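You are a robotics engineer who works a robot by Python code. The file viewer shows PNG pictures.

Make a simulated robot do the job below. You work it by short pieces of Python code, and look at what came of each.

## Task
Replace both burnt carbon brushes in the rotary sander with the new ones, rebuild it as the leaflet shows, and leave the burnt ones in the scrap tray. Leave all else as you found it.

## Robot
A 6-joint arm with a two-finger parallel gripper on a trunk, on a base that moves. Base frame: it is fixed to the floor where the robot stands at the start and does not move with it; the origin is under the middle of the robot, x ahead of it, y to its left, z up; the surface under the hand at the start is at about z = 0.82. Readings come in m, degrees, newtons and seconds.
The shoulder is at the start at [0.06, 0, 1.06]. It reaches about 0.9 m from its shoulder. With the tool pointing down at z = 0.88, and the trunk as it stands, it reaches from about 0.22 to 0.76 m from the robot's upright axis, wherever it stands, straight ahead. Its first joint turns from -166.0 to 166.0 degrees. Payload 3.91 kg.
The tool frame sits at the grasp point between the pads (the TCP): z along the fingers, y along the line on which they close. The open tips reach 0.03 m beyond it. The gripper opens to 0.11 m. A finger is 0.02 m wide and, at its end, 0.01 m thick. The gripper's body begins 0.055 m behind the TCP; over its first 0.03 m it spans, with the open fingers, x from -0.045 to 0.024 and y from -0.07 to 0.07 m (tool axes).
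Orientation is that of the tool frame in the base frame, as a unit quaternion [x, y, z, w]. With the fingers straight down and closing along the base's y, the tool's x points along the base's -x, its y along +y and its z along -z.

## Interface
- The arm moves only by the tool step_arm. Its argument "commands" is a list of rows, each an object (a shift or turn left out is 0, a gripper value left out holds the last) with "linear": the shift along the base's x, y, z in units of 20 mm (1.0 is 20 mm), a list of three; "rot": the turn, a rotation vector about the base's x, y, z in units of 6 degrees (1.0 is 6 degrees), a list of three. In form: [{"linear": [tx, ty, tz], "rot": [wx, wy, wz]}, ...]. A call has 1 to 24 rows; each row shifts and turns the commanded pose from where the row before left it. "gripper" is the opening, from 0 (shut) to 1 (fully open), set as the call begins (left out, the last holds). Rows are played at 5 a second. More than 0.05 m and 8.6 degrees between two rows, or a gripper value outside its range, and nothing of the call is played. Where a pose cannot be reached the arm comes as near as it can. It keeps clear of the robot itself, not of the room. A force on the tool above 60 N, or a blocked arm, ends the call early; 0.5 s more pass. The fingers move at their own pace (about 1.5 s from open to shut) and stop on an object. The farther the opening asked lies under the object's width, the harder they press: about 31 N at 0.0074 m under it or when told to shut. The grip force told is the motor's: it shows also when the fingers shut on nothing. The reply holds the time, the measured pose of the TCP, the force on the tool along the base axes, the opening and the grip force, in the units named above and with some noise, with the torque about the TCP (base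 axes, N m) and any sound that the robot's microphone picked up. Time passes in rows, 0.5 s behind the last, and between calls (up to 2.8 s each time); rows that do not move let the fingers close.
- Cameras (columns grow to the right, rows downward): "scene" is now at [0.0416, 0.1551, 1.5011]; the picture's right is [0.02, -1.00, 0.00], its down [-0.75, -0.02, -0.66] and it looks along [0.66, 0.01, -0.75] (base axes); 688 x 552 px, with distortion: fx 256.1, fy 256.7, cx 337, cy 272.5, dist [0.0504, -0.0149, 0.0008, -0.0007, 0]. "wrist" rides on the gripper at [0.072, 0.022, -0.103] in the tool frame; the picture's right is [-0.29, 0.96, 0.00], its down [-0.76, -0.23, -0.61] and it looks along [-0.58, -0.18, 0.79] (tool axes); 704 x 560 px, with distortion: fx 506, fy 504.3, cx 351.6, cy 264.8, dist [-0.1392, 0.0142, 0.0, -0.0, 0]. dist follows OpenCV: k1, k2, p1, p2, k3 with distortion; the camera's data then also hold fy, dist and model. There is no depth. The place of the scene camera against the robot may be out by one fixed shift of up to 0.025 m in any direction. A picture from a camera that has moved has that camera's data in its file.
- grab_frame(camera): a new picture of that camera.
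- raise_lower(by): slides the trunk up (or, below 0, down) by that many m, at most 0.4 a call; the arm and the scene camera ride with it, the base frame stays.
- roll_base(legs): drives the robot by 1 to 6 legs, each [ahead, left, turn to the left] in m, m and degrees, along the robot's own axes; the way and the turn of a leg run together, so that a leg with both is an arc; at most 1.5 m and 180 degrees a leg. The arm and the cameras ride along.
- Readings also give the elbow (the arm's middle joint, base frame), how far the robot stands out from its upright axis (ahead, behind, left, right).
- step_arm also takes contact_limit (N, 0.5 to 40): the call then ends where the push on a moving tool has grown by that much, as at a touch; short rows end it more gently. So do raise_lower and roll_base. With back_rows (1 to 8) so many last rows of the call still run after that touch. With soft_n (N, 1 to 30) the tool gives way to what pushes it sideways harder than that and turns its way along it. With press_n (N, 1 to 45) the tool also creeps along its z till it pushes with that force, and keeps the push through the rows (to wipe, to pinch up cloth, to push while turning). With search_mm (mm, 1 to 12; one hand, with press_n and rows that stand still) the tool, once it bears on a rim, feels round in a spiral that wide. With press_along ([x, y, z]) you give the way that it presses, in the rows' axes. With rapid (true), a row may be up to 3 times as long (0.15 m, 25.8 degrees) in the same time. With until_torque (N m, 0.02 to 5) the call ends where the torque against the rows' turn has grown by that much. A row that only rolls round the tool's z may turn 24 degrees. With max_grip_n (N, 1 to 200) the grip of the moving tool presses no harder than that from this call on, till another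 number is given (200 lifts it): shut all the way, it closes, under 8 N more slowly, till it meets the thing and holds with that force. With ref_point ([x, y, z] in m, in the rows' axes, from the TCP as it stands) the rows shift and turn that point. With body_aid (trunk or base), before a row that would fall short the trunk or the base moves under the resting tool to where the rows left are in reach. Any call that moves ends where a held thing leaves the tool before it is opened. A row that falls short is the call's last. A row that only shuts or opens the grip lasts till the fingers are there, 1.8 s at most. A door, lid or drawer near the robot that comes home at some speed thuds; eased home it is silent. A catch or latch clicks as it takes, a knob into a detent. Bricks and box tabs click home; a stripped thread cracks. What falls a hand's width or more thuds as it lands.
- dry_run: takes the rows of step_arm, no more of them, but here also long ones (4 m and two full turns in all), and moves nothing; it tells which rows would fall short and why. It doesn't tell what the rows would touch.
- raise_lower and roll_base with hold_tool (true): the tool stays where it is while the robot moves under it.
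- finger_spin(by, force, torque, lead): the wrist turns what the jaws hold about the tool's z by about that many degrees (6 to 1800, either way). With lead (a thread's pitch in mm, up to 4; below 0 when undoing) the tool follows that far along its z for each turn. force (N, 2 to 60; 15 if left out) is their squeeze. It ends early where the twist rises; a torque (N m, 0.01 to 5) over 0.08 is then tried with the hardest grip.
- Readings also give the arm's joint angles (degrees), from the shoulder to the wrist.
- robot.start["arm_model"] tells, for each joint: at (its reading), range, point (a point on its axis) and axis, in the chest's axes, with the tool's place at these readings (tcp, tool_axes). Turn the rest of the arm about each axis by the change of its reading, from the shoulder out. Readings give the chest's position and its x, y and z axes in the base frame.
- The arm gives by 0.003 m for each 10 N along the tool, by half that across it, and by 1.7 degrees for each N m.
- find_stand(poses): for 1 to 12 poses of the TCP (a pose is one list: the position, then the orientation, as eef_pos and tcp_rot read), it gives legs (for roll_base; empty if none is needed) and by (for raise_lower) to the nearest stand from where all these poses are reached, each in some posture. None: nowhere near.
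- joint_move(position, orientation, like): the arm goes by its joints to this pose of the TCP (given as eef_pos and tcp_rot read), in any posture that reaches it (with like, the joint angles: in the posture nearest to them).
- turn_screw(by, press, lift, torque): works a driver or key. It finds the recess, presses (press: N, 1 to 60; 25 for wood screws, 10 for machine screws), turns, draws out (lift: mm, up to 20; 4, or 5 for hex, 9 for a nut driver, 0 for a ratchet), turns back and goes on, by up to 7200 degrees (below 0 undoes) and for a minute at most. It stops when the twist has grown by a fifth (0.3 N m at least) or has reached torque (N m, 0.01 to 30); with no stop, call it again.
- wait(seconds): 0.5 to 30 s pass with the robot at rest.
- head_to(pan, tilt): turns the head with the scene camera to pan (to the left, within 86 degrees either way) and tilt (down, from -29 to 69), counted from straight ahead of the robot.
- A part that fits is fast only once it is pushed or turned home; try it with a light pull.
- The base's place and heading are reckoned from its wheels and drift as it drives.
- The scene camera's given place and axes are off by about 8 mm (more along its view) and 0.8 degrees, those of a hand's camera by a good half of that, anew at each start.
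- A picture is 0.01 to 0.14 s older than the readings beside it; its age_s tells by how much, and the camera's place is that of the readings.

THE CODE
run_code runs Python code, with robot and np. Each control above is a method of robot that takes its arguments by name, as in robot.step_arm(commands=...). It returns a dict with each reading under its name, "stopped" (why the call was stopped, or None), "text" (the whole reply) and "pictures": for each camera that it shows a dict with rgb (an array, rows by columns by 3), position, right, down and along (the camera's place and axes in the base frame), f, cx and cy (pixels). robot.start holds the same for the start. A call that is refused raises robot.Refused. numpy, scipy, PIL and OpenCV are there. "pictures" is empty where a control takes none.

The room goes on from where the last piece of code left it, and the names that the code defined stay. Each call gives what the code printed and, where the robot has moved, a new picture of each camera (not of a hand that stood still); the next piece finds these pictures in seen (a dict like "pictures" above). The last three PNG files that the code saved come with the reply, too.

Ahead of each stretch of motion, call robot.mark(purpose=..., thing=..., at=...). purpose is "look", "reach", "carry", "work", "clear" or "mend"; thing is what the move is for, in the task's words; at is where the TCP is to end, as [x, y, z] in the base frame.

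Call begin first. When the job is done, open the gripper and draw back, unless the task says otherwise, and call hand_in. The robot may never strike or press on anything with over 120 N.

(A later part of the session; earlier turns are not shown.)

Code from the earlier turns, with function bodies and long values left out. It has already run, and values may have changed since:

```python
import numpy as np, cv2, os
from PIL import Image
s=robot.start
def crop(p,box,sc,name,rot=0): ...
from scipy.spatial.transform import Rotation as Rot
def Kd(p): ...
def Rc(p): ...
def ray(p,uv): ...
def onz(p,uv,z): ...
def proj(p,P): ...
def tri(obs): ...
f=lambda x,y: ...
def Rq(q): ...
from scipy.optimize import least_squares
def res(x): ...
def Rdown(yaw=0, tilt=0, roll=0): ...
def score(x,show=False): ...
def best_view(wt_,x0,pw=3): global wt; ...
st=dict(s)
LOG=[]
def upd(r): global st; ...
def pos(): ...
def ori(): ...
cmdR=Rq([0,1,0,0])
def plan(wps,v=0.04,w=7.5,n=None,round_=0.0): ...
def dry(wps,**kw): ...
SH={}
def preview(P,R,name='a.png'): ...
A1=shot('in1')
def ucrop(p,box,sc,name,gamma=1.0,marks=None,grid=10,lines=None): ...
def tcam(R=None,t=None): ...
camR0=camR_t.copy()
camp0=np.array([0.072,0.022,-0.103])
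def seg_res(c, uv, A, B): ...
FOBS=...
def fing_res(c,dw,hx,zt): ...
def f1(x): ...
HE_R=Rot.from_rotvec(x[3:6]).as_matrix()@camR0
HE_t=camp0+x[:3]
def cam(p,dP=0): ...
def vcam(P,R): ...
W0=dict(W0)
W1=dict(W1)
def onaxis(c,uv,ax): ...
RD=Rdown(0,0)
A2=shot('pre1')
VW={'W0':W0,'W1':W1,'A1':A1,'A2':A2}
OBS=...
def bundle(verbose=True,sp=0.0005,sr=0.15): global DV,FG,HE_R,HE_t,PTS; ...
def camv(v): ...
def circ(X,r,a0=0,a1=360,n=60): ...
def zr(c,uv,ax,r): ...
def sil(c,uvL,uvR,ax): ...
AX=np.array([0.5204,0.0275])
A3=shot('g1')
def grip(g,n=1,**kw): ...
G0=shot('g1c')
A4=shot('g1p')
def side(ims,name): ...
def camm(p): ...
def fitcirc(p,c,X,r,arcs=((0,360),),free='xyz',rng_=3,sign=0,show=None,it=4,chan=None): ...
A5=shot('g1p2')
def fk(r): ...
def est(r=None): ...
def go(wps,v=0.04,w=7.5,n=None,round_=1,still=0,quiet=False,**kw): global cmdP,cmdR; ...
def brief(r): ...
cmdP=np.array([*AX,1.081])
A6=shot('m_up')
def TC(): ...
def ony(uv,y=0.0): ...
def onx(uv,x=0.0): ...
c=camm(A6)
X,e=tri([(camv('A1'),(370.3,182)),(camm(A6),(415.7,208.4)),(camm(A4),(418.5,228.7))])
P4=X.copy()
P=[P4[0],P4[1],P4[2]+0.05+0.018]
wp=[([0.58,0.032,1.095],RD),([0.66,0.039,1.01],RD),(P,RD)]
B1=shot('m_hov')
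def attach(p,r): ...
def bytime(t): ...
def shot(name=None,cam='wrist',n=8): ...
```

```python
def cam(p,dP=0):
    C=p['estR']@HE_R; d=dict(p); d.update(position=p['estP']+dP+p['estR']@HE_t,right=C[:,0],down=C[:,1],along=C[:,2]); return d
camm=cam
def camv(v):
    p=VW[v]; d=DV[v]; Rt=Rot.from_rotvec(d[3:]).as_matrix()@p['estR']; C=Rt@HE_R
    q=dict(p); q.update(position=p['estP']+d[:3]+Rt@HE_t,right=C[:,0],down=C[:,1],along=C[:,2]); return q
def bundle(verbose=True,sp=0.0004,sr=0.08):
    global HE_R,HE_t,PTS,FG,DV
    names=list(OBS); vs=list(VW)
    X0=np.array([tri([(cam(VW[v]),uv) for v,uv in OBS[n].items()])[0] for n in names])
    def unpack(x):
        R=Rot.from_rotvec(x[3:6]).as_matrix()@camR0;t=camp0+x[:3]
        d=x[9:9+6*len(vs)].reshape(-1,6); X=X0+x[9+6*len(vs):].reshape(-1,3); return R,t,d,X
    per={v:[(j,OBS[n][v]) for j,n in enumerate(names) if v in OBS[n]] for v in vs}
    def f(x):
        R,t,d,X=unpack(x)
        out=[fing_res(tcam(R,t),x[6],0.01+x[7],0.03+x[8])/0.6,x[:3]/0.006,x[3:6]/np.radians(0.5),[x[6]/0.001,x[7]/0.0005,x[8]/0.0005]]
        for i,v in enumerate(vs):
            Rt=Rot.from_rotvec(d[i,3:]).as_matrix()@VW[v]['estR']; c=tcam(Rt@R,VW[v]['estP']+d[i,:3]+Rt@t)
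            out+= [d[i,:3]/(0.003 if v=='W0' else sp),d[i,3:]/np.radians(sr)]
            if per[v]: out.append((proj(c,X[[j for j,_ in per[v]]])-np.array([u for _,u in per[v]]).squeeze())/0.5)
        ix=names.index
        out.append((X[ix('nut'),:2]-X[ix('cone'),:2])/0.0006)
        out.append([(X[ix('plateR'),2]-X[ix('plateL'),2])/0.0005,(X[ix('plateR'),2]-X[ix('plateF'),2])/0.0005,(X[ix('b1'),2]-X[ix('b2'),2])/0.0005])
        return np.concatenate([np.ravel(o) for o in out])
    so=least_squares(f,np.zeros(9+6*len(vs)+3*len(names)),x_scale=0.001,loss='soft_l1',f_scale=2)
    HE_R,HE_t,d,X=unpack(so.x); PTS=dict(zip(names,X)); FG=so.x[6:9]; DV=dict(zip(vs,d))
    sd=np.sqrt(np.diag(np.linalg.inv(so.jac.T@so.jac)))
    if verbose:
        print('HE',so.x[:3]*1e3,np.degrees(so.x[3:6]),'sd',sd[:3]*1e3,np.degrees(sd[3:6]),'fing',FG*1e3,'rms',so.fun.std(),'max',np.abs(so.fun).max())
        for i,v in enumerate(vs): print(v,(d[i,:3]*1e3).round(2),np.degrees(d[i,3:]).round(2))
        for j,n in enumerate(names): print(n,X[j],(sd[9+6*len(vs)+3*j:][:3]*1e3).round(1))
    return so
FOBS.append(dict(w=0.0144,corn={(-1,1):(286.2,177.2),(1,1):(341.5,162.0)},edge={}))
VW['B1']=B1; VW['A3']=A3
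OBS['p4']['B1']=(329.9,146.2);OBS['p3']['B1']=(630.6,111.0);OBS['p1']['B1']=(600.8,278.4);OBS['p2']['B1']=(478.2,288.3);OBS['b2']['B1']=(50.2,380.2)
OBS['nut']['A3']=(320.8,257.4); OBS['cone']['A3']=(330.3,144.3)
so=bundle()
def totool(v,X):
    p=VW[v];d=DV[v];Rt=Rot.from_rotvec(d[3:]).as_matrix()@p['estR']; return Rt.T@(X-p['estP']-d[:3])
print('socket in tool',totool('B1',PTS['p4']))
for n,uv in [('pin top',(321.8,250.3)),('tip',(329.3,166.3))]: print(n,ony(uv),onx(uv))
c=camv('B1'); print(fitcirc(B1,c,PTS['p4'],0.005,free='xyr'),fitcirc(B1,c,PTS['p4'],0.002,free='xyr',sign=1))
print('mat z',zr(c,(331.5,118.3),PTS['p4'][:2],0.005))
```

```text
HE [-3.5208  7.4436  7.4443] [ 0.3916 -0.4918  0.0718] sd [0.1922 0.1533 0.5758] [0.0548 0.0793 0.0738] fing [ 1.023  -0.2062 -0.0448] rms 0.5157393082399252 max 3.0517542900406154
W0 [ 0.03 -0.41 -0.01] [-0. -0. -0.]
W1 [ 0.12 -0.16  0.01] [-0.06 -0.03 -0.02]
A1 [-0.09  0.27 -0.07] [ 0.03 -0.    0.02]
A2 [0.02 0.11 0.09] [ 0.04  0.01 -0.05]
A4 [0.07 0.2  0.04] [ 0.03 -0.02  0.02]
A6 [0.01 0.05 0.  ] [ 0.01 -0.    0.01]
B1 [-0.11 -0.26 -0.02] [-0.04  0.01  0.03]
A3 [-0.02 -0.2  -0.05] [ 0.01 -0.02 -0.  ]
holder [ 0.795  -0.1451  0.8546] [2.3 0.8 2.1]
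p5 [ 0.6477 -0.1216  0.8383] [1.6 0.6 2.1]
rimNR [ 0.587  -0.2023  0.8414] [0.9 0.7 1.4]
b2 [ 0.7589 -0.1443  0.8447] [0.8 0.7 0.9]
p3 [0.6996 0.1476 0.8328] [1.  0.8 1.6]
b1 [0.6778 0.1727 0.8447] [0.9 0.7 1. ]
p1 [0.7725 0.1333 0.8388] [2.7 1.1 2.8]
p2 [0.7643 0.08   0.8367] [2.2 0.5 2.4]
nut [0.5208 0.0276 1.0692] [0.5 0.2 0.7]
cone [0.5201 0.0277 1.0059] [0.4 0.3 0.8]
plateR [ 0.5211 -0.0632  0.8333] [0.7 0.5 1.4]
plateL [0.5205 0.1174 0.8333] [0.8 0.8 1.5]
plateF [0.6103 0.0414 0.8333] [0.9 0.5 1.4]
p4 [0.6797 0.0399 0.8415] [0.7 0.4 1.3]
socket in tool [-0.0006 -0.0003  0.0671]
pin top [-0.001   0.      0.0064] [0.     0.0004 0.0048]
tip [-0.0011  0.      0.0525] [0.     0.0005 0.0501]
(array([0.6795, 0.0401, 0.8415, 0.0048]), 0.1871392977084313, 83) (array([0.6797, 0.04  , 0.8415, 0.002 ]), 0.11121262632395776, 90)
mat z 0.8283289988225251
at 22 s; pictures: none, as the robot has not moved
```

```python
r=go([(cmdP+[0,-0.0005,-0.0125],RD)],n=3,contact_limit=3)
B2=shot('m_hov2'); c=cam(B2)
f_=fitcirc(B2,c,PTS['p4'],0.0048,arcs=[(90,270)],free='xy'); print(f_)
def tool_of(p,X): return p['estR'].T@(np.array(X[:3])-p['estP'])
print(tool_of(B2,f_[0]))
ucrop(B2,(300,125,365,195),12,'a.png',0.8)
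```

```text
t=23.2 F=[-0.5, 0.6, 0.4] T=[-0.03, 0.04, 0.03] w=0.0144 g=31.0 chest=1.0604  
   cmd [0.6794 0.0394 0.8985] est-cmd mm [-0.8  0.1 -1.9] deg [-0.34  0.11 -0.11]
(array([0.6794, 0.0403, 0.8415, 0.0048]), 0.24606114671397994, 44)
[-0.0008  0.0009  0.0549]
at 23 s; pictures: scene, wrist, a.png
```

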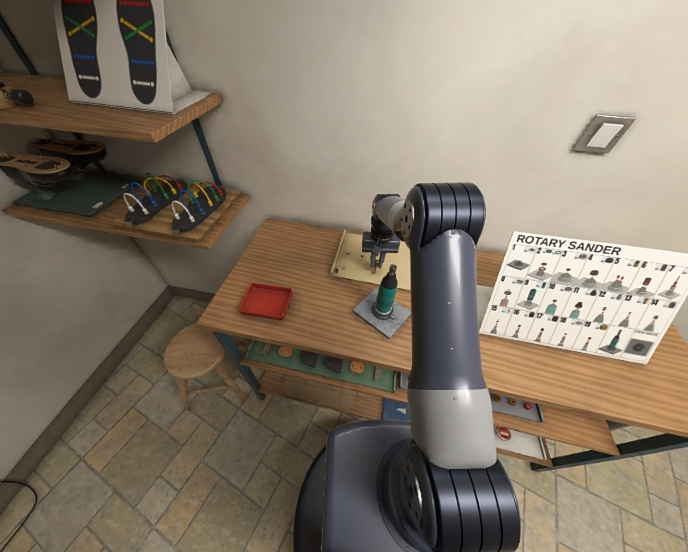

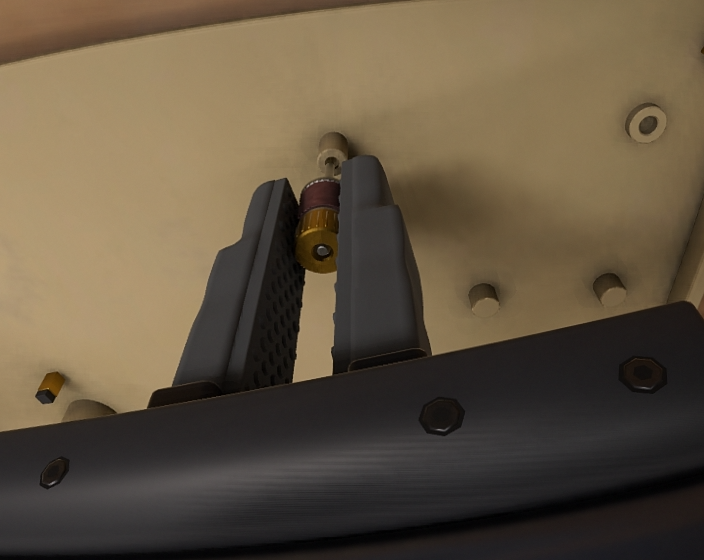

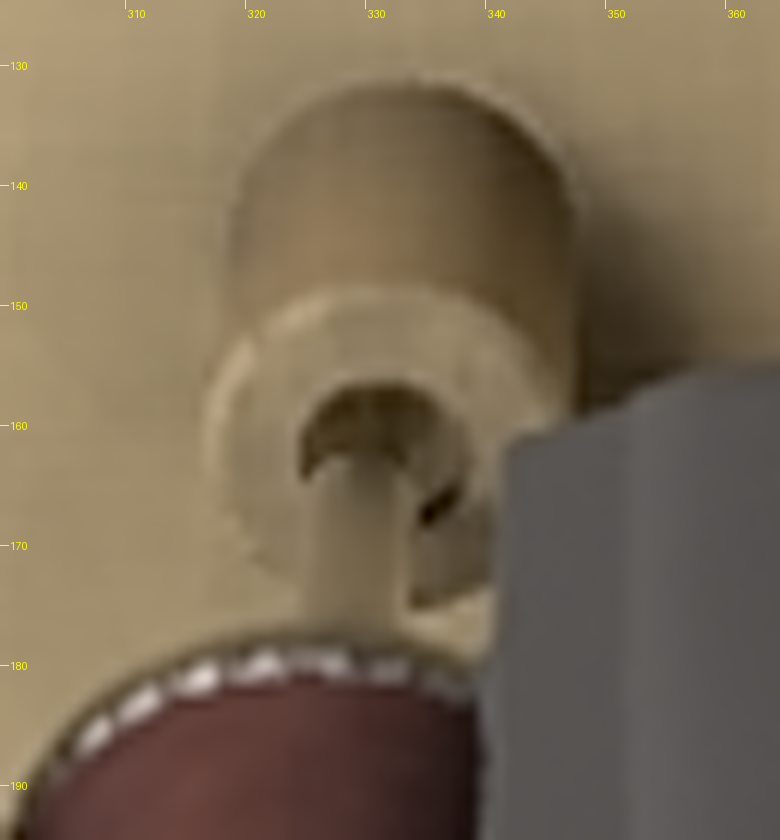

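```python
P=cmdP+[0.0002,0.0004,0]
r=go([(P+[0,0,-0.0015],RD),(P+[0,0,-0.021],RD)],n=14,round_=0,contact_limit=2.5)
B3=shot('m_in')
ucrop(B3,(280,125,380,285),6,'a.png',0.7)
```

```text
t=26.1 F=[-0.1, 1.9, -0.8] T=[0.09, -0.03, -0.01] w=0.0144 g=30.8 chest=1.0604  STOP: stopped in row 12: the force on the tool changed by as much as was asked; the commanded pose now lies on the row's line, as far along as the tool got
   cmd [0.6796 0.0398 0.8816] est-cmd mm [-1.   0.4 -0. ] deg [-0.23  0.   -0.11]
at 26 s; pictures: scene, wrist, a.png
```

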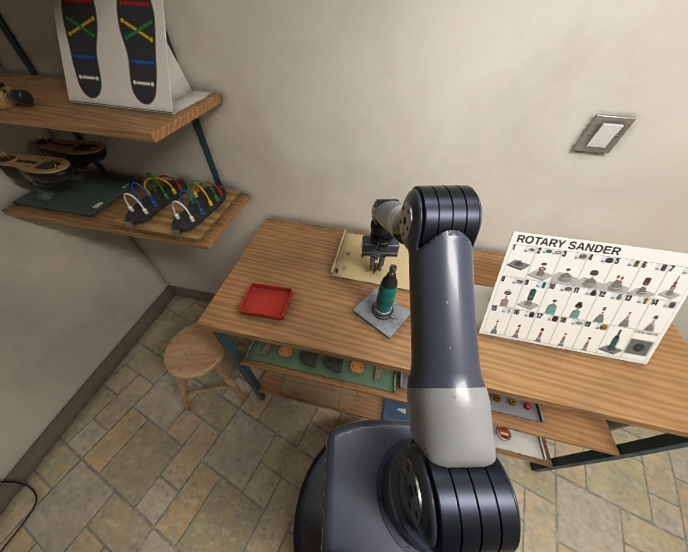

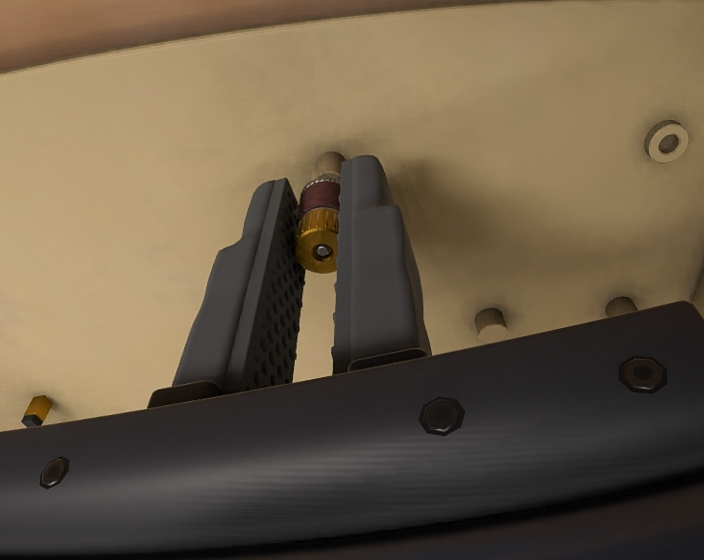

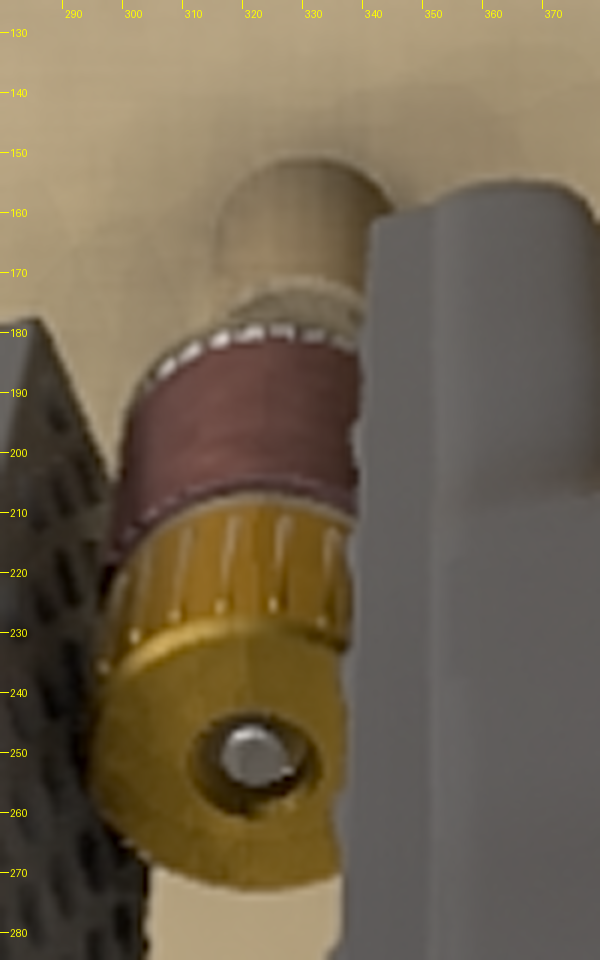

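```python
PLACE={}; PLACE['mandrel']=dict(P=B3['estP'].copy(),cmd=cmdP.copy(),R=cmdR.copy())
robot.mark(purpose='clear',thing='mandrel with its sanding drum',at=[0.68,0.04,0.925])
r=grip(0.26,2)
r=go([(cmdP+[0,0,0.045],RD)],v=0.015)
B4=shot('m_left')
ucrop(B4,(270,70,400,220),6,'a.png',0.7)
P=[*AX,1.0365+0.03+0.008]
robot.mark(purpose='reach',thing='collet nut',at=[*AX,1.052])
r=go([([0.66,0.039,1.02],RD),([0.58,0.032,1.088],RD),([0.535,0.0285,1.09],RD),(P,RD)],v=0.03,still=1)
C1=shot('cn_pre'); c=cam(C1)
f_=fitcirc(C1,c,[*AX,1.0365],0.0085,[(-80,80)],'xy'); print(f_,tool_of(C1,f_[0]))
f_=fitcirc(C1,c,[*AX,1.0059],0.0113,[(110,280)],'xy'); print(f_,tool_of(C1,f_[0]))
ucrop(C1,(250,70,420,250),5,'b.png',0.7)
```

```text
t=26.8 F=[-0.1, 1.2, 0.5] T=[-0.03, 0.0, -0.02] w=0.0285 g=0.1 chest=1.0604 {'mean force': [-0.09, 0.38, 0.15]} 
t=28.2 F=[-0.4, 0.1, -1.2] T=[-0.04, 0.01, -0.01] w=0.0285 g=0.1 chest=1.0604  
   cmd [0.6796 0.0398 0.9266] est-cmd mm [-0.5 -0.1 -0.9] deg [-0.23  0.11 -0.11]
t=30.5 F=[-0.3, 0.3, -0.6] T=[0.0, -0.02, 0.02] w=0.0285 g=0.1 chest=1.0588  
   cmd [0.5204 0.0275 1.0745] est-cmd mm [-1.1 -0.6 -0.7] deg [-0.23  0.   -0.11]
(array([0.5194, 0.0288, 1.0365, 0.0085]), 0.1031662055873444, 40) [0.     0.0021 0.037 ]
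(array([0.5194, 0.0278, 1.0059, 0.0113]), 0.2934972320989136, 39) [0.0001 0.0011 0.0676]
at 31 s; pictures: scene, wrist, a.png, b.png
```

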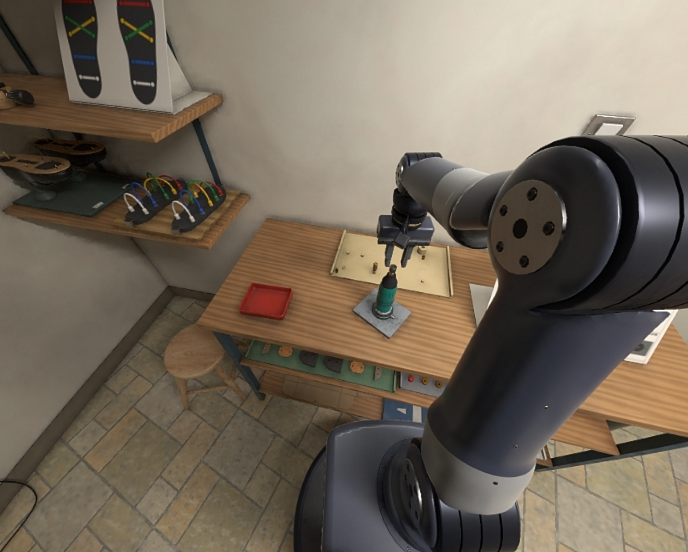

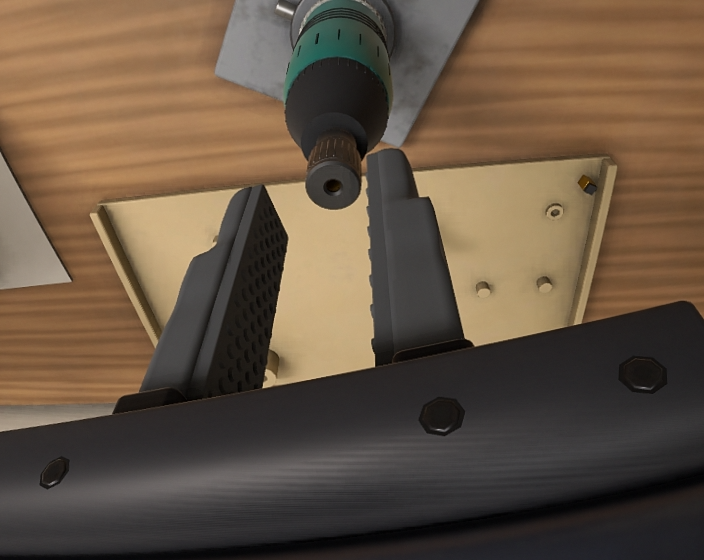

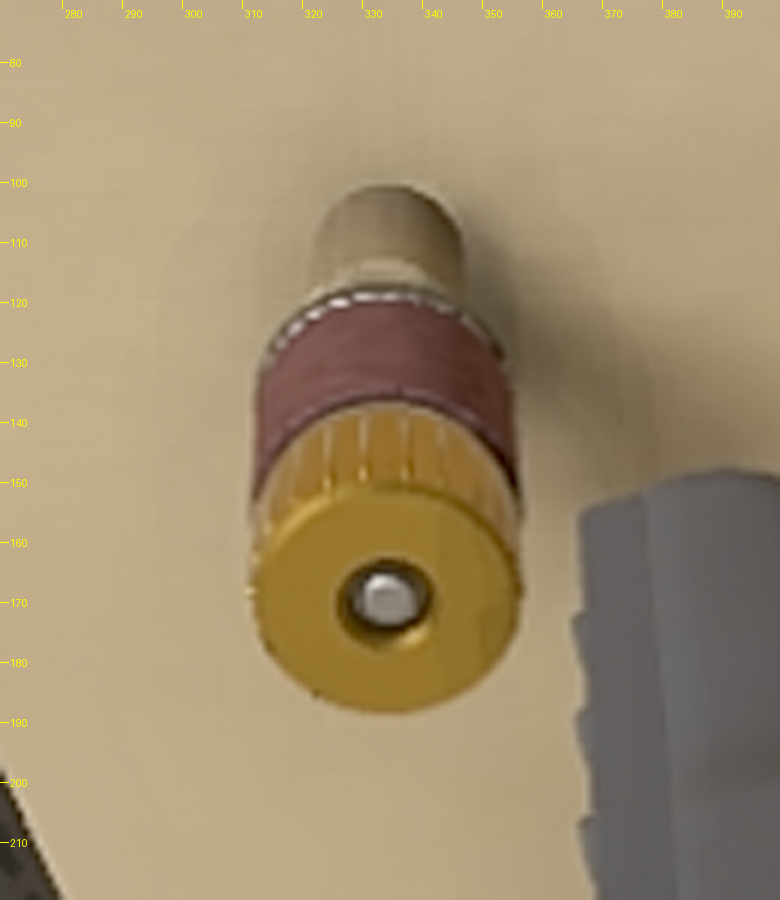

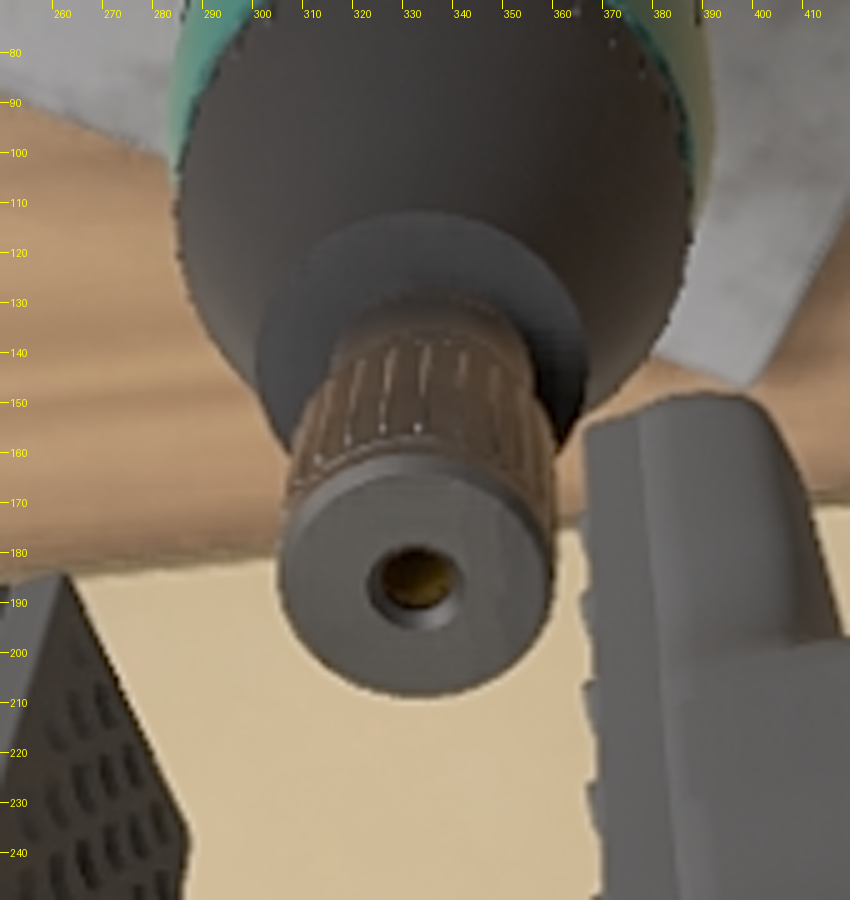

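```python
G=np.array([0.5205,0.0287])
r=go([([*G,1.048],RD)],v=0.012)
robot.mark(purpose='work',thing='collet nut: pull off',at=[*G,1.058])
r=grip(0,2)
C2=shot('cn_g')
r=go([([*G,1.057],RD)],n=6,contact_limit=14)
C3=shot('cn_p')
side([ucrop(p,(260,80,400,280),4,None,0.6) for p in (C2,C3)],'a.png')
```

```text
t=31.6 F=[0.2, -0.1, 0.6] T=[-0.01, -0.02, -0.01] w=0.0285 g=0.1 chest=1.0588  
   cmd [0.5205 0.0287 1.048 ] est-cmd mm [-0.4  0.6 -0.9] deg [-0.23  0.11 -0.11]
t=32.6 F=[0.9, 0.6, 1.1] T=[-0.03, 0.05, 0.01] w=0.0159 g=31.1 chest=1.0588 {'mean force': [0.0, 0.01, 0.26]} 
t=34.0 F=[-1.7, -0.7, -10.8] T=[-0.09, 0.04, -0.03] w=0.0159 g=30.9 chest=1.0586  
   cmd [0.5205 0.0287 1.057 ] est-cmd mm [-0.9  0.3 -4.6] deg [-0.34  0.23 -0.11]
at 34 s; pictures: scene, wrist, a.png
```

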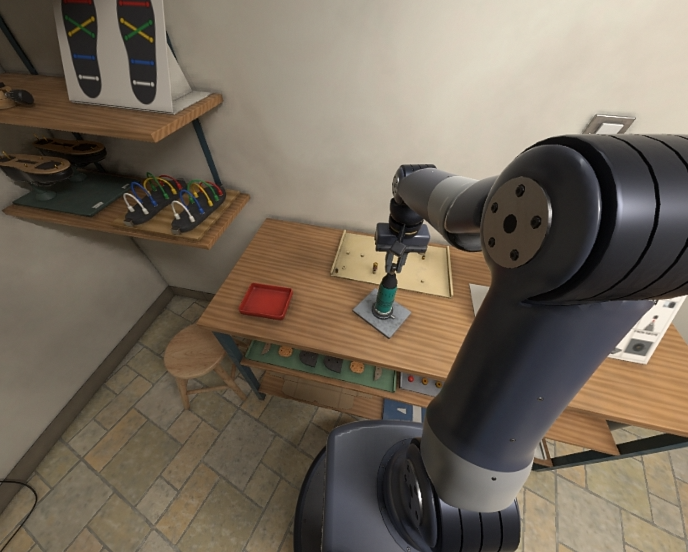

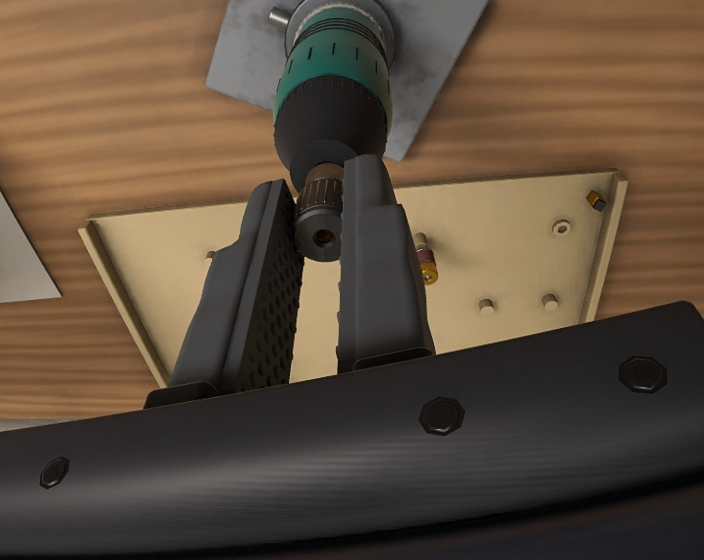

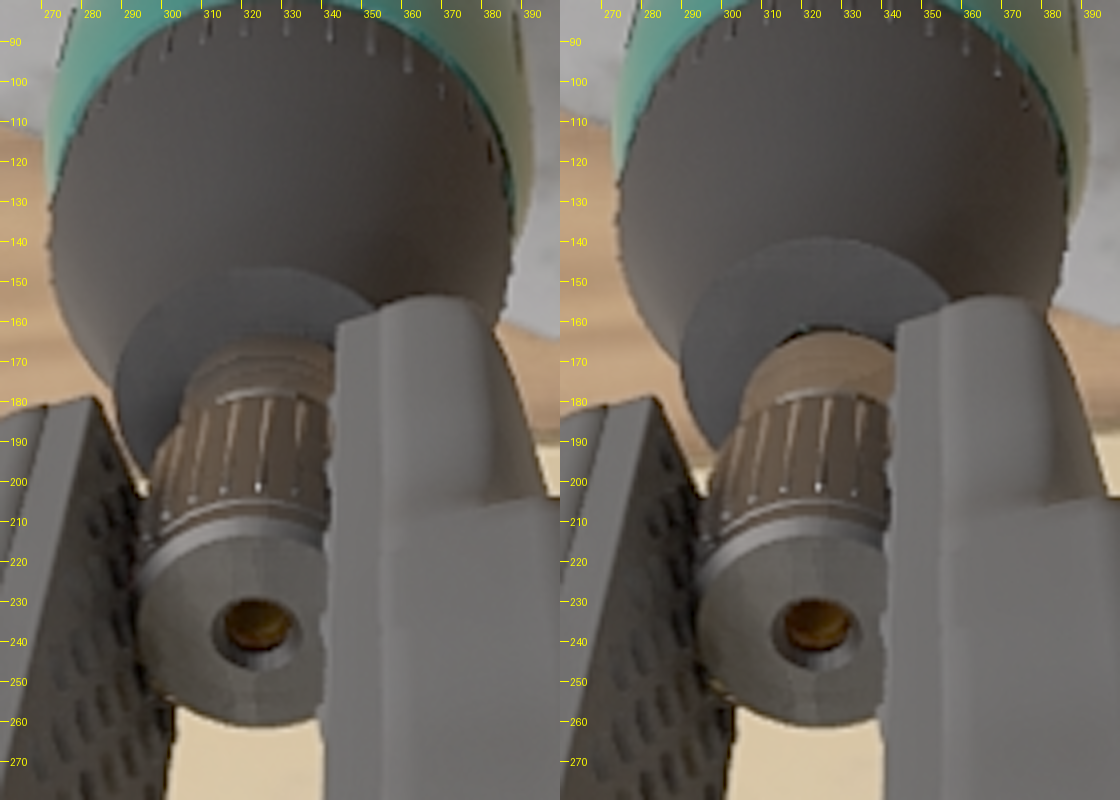

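```python
r=go([([*G,1.059],RD)],n=3,contact_limit=8)
C4=shot('cn_p2')
side([ucrop(p,(200,0,480,280),2.5,None,0.6) for p in (C3,C4)],'a.png')
```

```text
t=34.8 F=[0.4, 0.1, 0.4] T=[-0.02, 0.01, -0.02] w=0.0159 g=30.6 chest=1.0589 {'heard': 'pop'} 
   cmd [0.5205 0.0287 1.059 ] est-cmd mm [-1.1  0.3 -0.5] deg [-0.23  0.   -0.11]
at 35 s; pictures: scene, wrist, a.png
```

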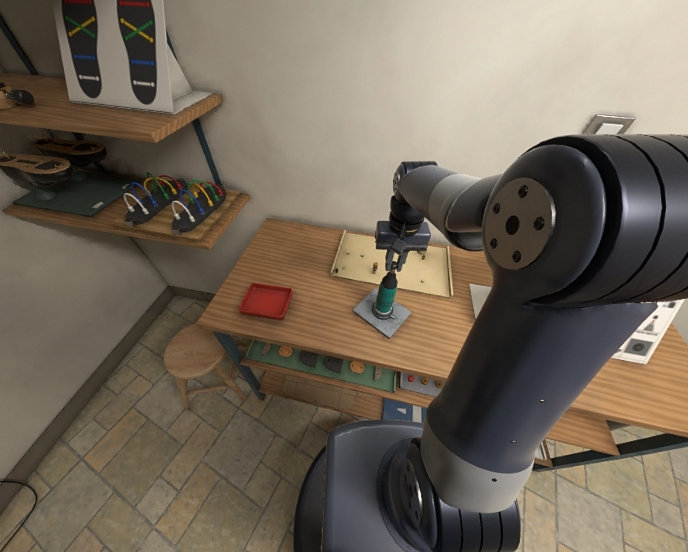

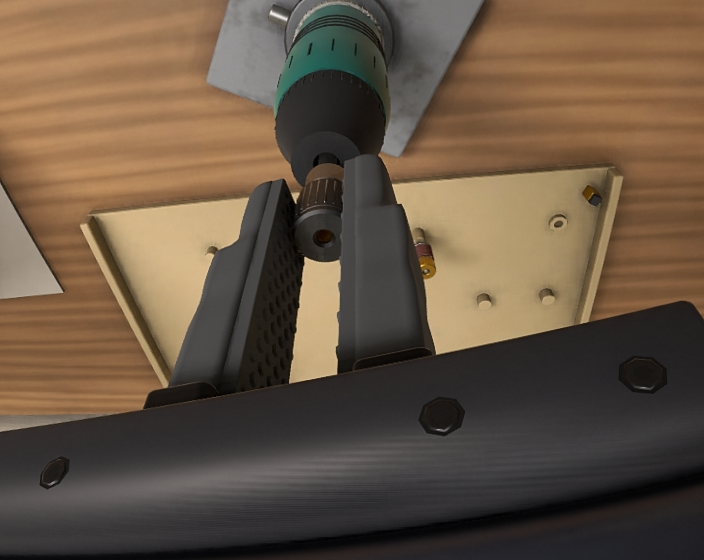

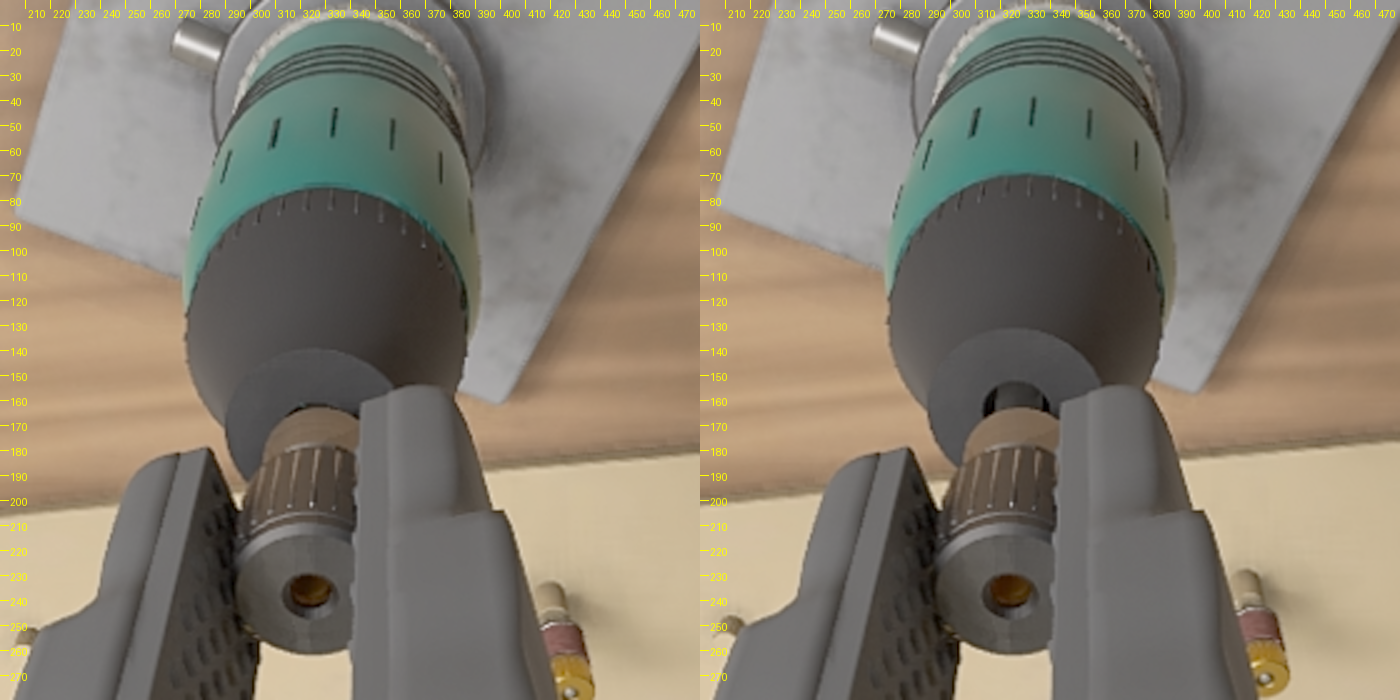

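```python
robot.mark(purpose='work',thing='spindle with collet and collet nut: draw off the shaft',at=[*G,1.08])
r=go([([*G,1.08],RD)],n=5,contact_limit=4)
C5=shot('cn_up')
ucrop(C5,(260,70,400,280),5,'a.png',0.55)
```

```text
t=36.2 F=[-0.2, -0.8, -0.2] T=[0.0, -0.01, 0.0] w=0.0159 g=31.5 chest=1.0588  
   cmd [0.5205 0.0287 1.08  ] est-cmd mm [-1.   0.7  0.3] deg [-0.23  0.   -0.11]
at 36 s; pictures: scene, wrist, a.png
```

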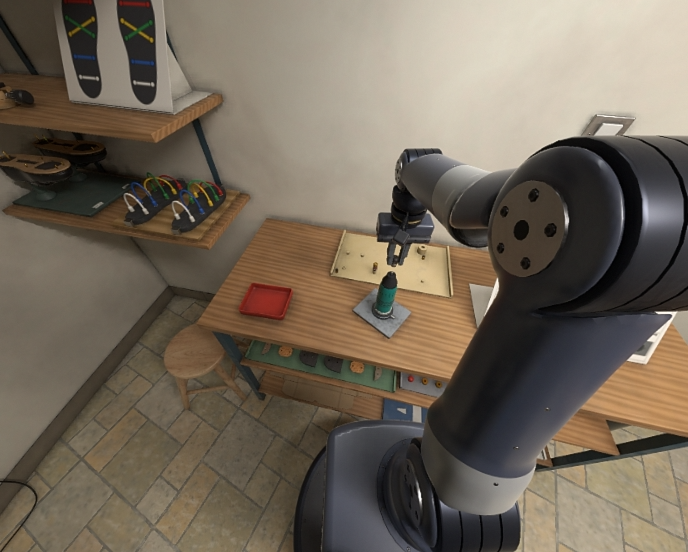

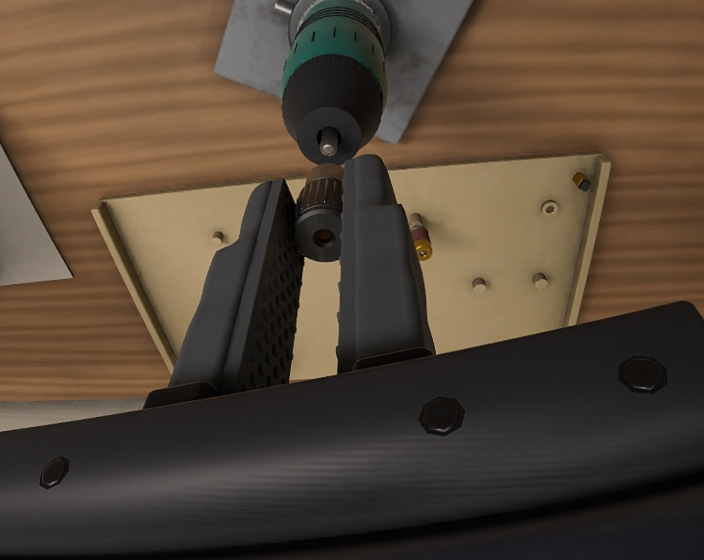

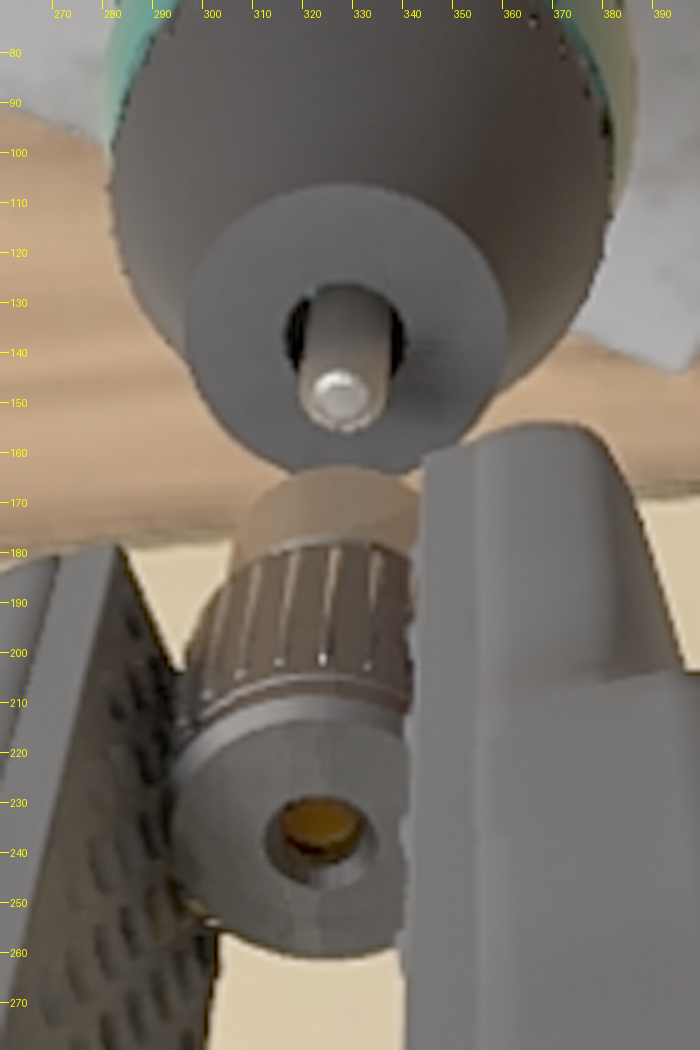

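```python
c=cam(C5)
print('cone',fitcirc(C5,c,[*AX,1.0059],0.0113,[(100,280)],'xy'))
print('shaft top',onaxis(c,(327.7,148.8),AX))
SP=np.array([0.675,0.097])
robot.mark(purpose='carry',thing='spindle with collet and collet nut, to the mat',at=[*SP,0.868])
r=go([([0.58,0.055,1.07],RD),([0.66,0.091,0.97],RD),([*SP,0.879],RD)],v=0.035)
D0=shot('sp_hov')
r=go([([*SP,0.864],RD)],n=10,contact_limit=2.5)
D1=shot('sp_dn')
side([ucrop(p,(260,110,400,280),4,None,0.7) for p in (D0,D1)],'a.png')
```

```text
cone (array([0.5193, 0.0283, 1.0059, 0.0113]), 0.2848985062376417, 42)
shaft top [0.5206 0.028  1.0133]
t=39.1 F=[0.4, 1.4, -0.1] T=[-0.03, -0.01, -0.04] w=0.0159 g=30.9 chest=1.0607  
   cmd [0.675 0.097 0.879] est-cmd mm [-0.4  0.5  0.1] deg [-0.23  0.   -0.11]
t=41.4 F=[-0.6, 0.5, 0.3] T=[0.0, 0.0, 0.0] w=0.0159 g=31.5 chest=1.0607  STOP: stopped in row 9: the force on the tool changed by as much as was asked; the commanded pose now lies on the row's line, as far along as the tool got
   cmd [0.675  0.097  0.8699] est-cmd mm [-0.9  0.  -0. ] deg [-0.23  0.11 -0.11]
at 41 s; pictures: scene, wrist, a.png
```

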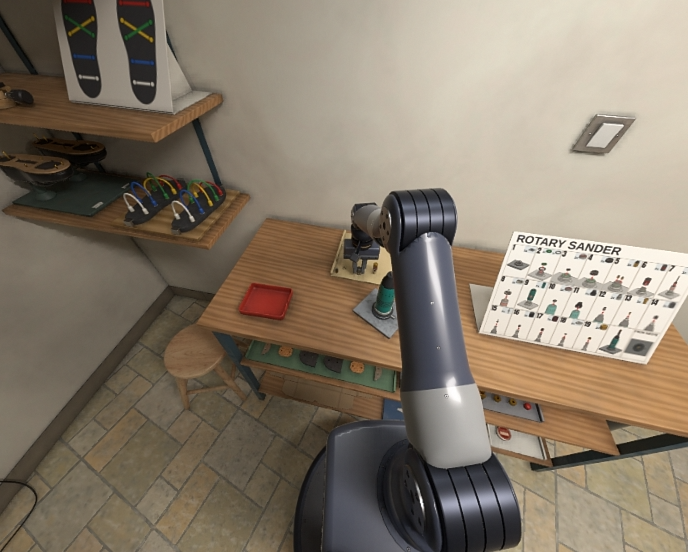

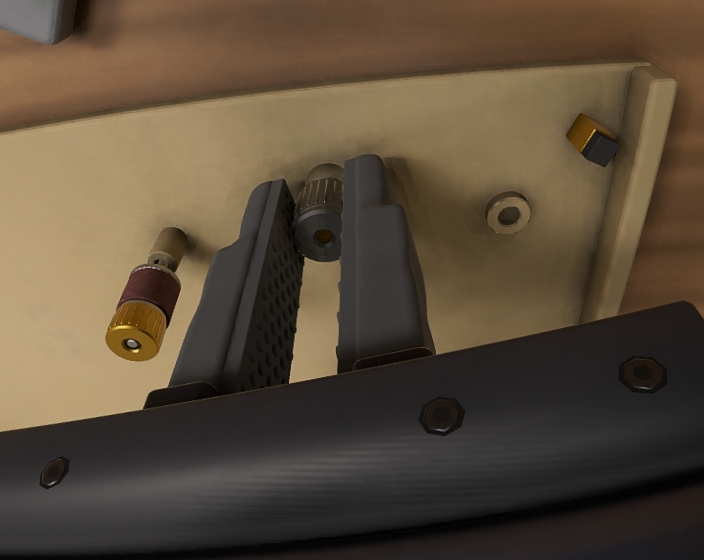

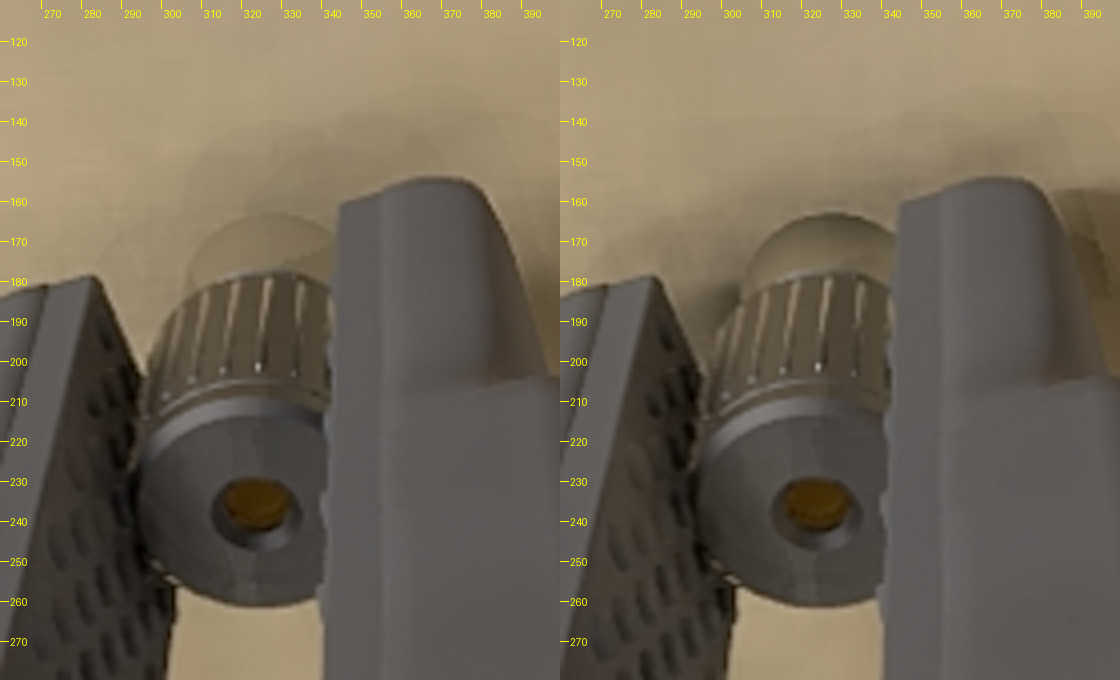

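```python
PLACE['spindle']=dict(P=D1['estP'].copy(),cmd=cmdP.copy(),R=cmdR.copy())
robot.mark(purpose='clear',thing='spindle with collet and collet nut',at=[*SP,0.90])
r=grip(0.26,2)
r=go([(cmdP+[0,0,0.033],RD)],v=0.015)
D2=shot('sp_left')
ucrop(D2,(270,90,400,230),5,'a.png',0.7)
robot.mark(purpose='reach',thing='housing with nose cone',at=[*AX,0.968])
r=go([([0.655,0.088,0.985],RD),([0.58,0.055,1.06],RD),([0.533,0.033,1.062],RD),([*AX,1.03],RD)],v=0.035,gripper=0.64,still=1)
E0=shot('h_pre'); c=cam(E0)
f_=fitcirc(E0,c,[*AX,1.0059],0.0113,[(0,360)],'xyz'); print(f_,tool_of(E0,f_[0]))
ucrop(E0,(190,0,480,300),3.5,'b.png',0.7)
c1=camv('A1')
# housing profile from the earlier side view
img=A1['f32']
for v_ in (50,60,70,80,90,100,110,120):
    row=img[v_]; g=(row[:,1]-row[:,0]>8); xs=np.where(g[330:450])[0]+330; print(v_,xs.min(),xs.max())
```

```text
t=42.1 F=[0.2, -0.2, -0.2] T=[0.0, -0.06, 0.01] w=0.0292 g=0.1 chest=1.0607 {'mean force': [-0.21, 0.14, 0.03]} 
t=43.3 F=[-0.4, -0.2, -0.4] T=[0.0, -0.02, -0.02] w=0.0292 g=0.1 chest=1.0607  
   cmd [0.675  0.097  0.9029] est-cmd mm [-1.4 -0.  -0.2] deg [-0.34  0.11 -0.11]
t=45.9 F=[0.3, -0.8, 0.4] T=[0.04, -0.03, -0.01] w=0.0701 g=0.0 chest=1.0601  
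   cmd [0.5204 0.0275 1.03  ] est-cmd mm [-1.6  0.6  0.4] deg [-0.34  0.11 -0.11]
(array([0.5186, 0.0288, 1.0097, 0.0113]), 0.09549283701401504, 65) [-0.      0.0009  0.0203]
50 343 418
60 345 421
70 345 424
80 346 428
90 348 432
100 350 434
110 351 436
120 353 364
at 46 s; pictures: scene, wrist, a.png, b.png
```

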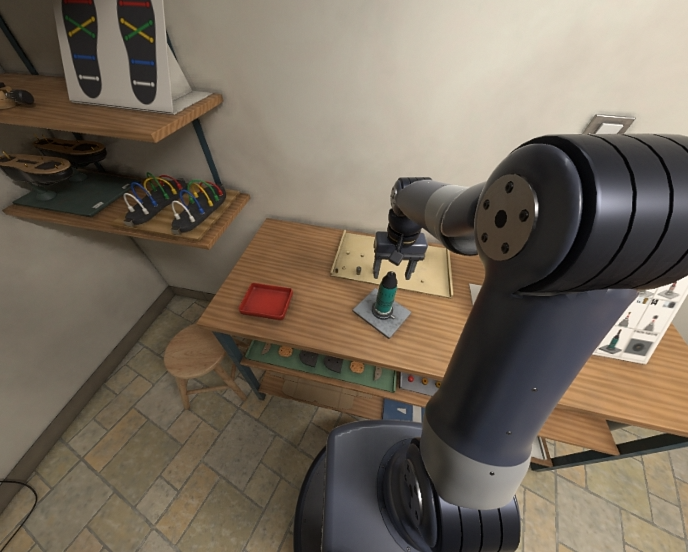

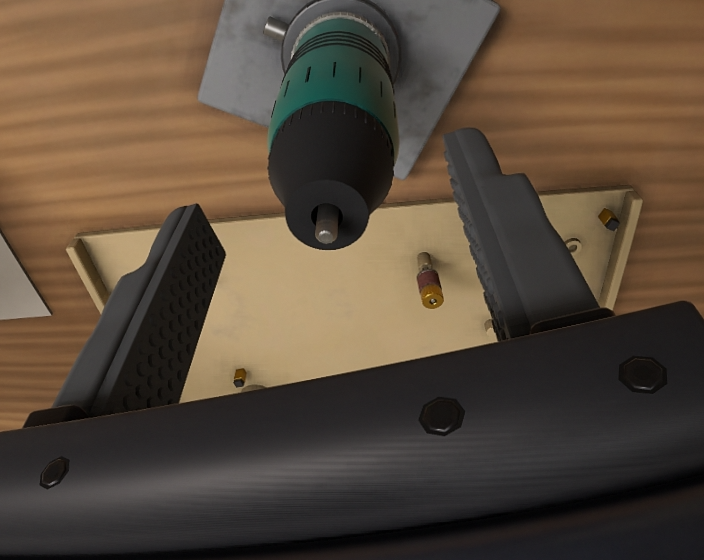

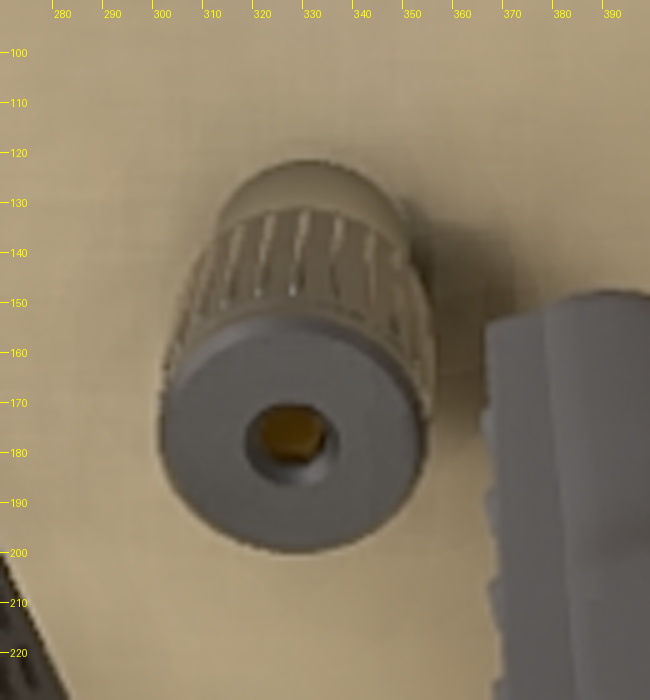

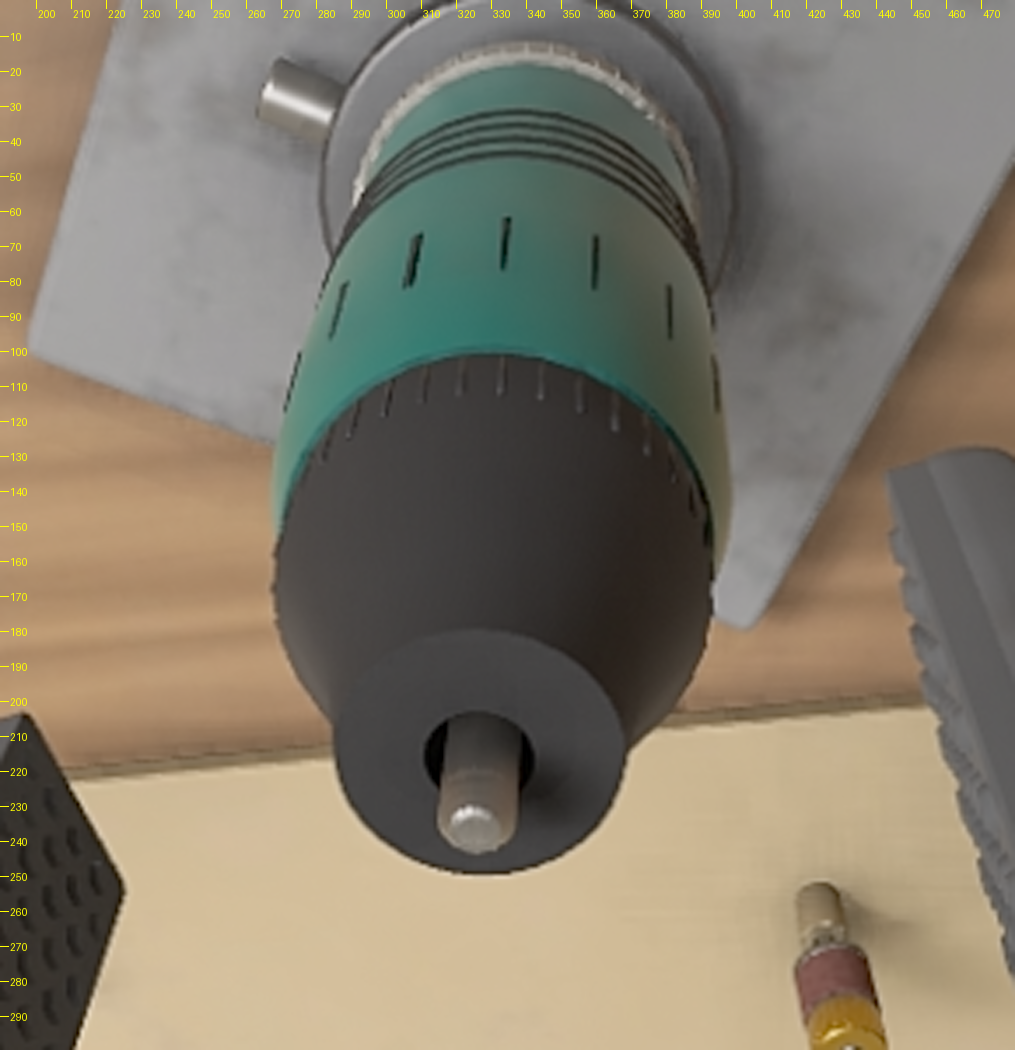

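```python
def multicirc(views,X,r,**kw):
    L=[]
    for p,arcs in views:
        c=cam(p); q,e,n=fitcirc(p,c,X,r,arcs,'xyz',**kw); L.append((c['position'],q[:3]-c['position'],e,n))
    def f(x):
        out=[]
        for o,d,e,n in L:
            u=d/np.linalg.norm(d); dd=o+d*x[3]/r-x[:3]; al=dd@u; out+=list((dd-al*u)/0.0004)+[al/0.0015]
        return out
    so=least_squares(f,np.r_[X,r],x_scale=0.001,loss='soft_l1'); return so.x,so.fun.reshape(-1,4).round(1)
print(multicirc([(A1,[(70,290)]),(C1,[(90,300)]),(C5,[(60,330)]),(E0,[(30,340)]),(A6,[(90,300)])],[*AX,1.0062],0.0114))
print(tri([(cam(E0),(325.3,236.3)),(cam(C5),(327.7,148.8))]))
for n,uv,r_ in [('housing bottom',(340,17.2),.023),('ring1',(338,31.3),.024),('ring4',(336,43.3),.024),('vent lo',(334.6,61.5),.024),('vent hi',(333.3,76.3),.024),('cone bot',(331,100.5),.0205)]:
    print(n,round(zr(cam(E0),uv,AX,r_),4))
for a_,b_ in [((343,50),(419,41)),((345,70),(424,60)),((348,90),(431,78)),((351,110),(436,98)),((353,120),(438,110))]:
    d_=sil(c1,a_,b_,AX); print(d_, onaxis(c1,np.mean([a_,b_],0),AX)[2])
```

```text
(array([0.5209, 0.0277, 1.0052, 0.0117]), array([[ 0.7, -0.9,  0.4, -0.4],
       [-1.6,  0.2, -0.7,  0.2],
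       [-2. ,  1.1, -1. ,  0.3],
       [ 0.8,  0. ,  0.4,  0.1],
       [ 0.9, -0.4,  0.4, -0.1]]))
(array([0.5169, 0.0297, 1.0221]), [1.049439414368795e-06, 1.0494394143631481e-06])
housing bottom 0.8554
ring1 0.8915
ring4 0.9131
vent lo 0.9397
vent hi 0.9574
cone bot 0.971
(np.float64(47.46797489935739), np.float64(-0.06840958048586268)) 0.8835232565648219
(np.float64(47.059947289061036), np.float64(0.5141873731705944)) 0.9066102587322558
(np.float64(47.356644251530035), np.float64(0.13417912739930976)) 0.9273503682901107
(np.float64(46.33554872828461), np.float64(0.4285670488111473)) 0.9468803013123243
(np.float64(45.046847546088834), np.float64(0.703959120549557)) 0.9568333344741167
at 46 s; pictures: none, as the robot has not moved
```

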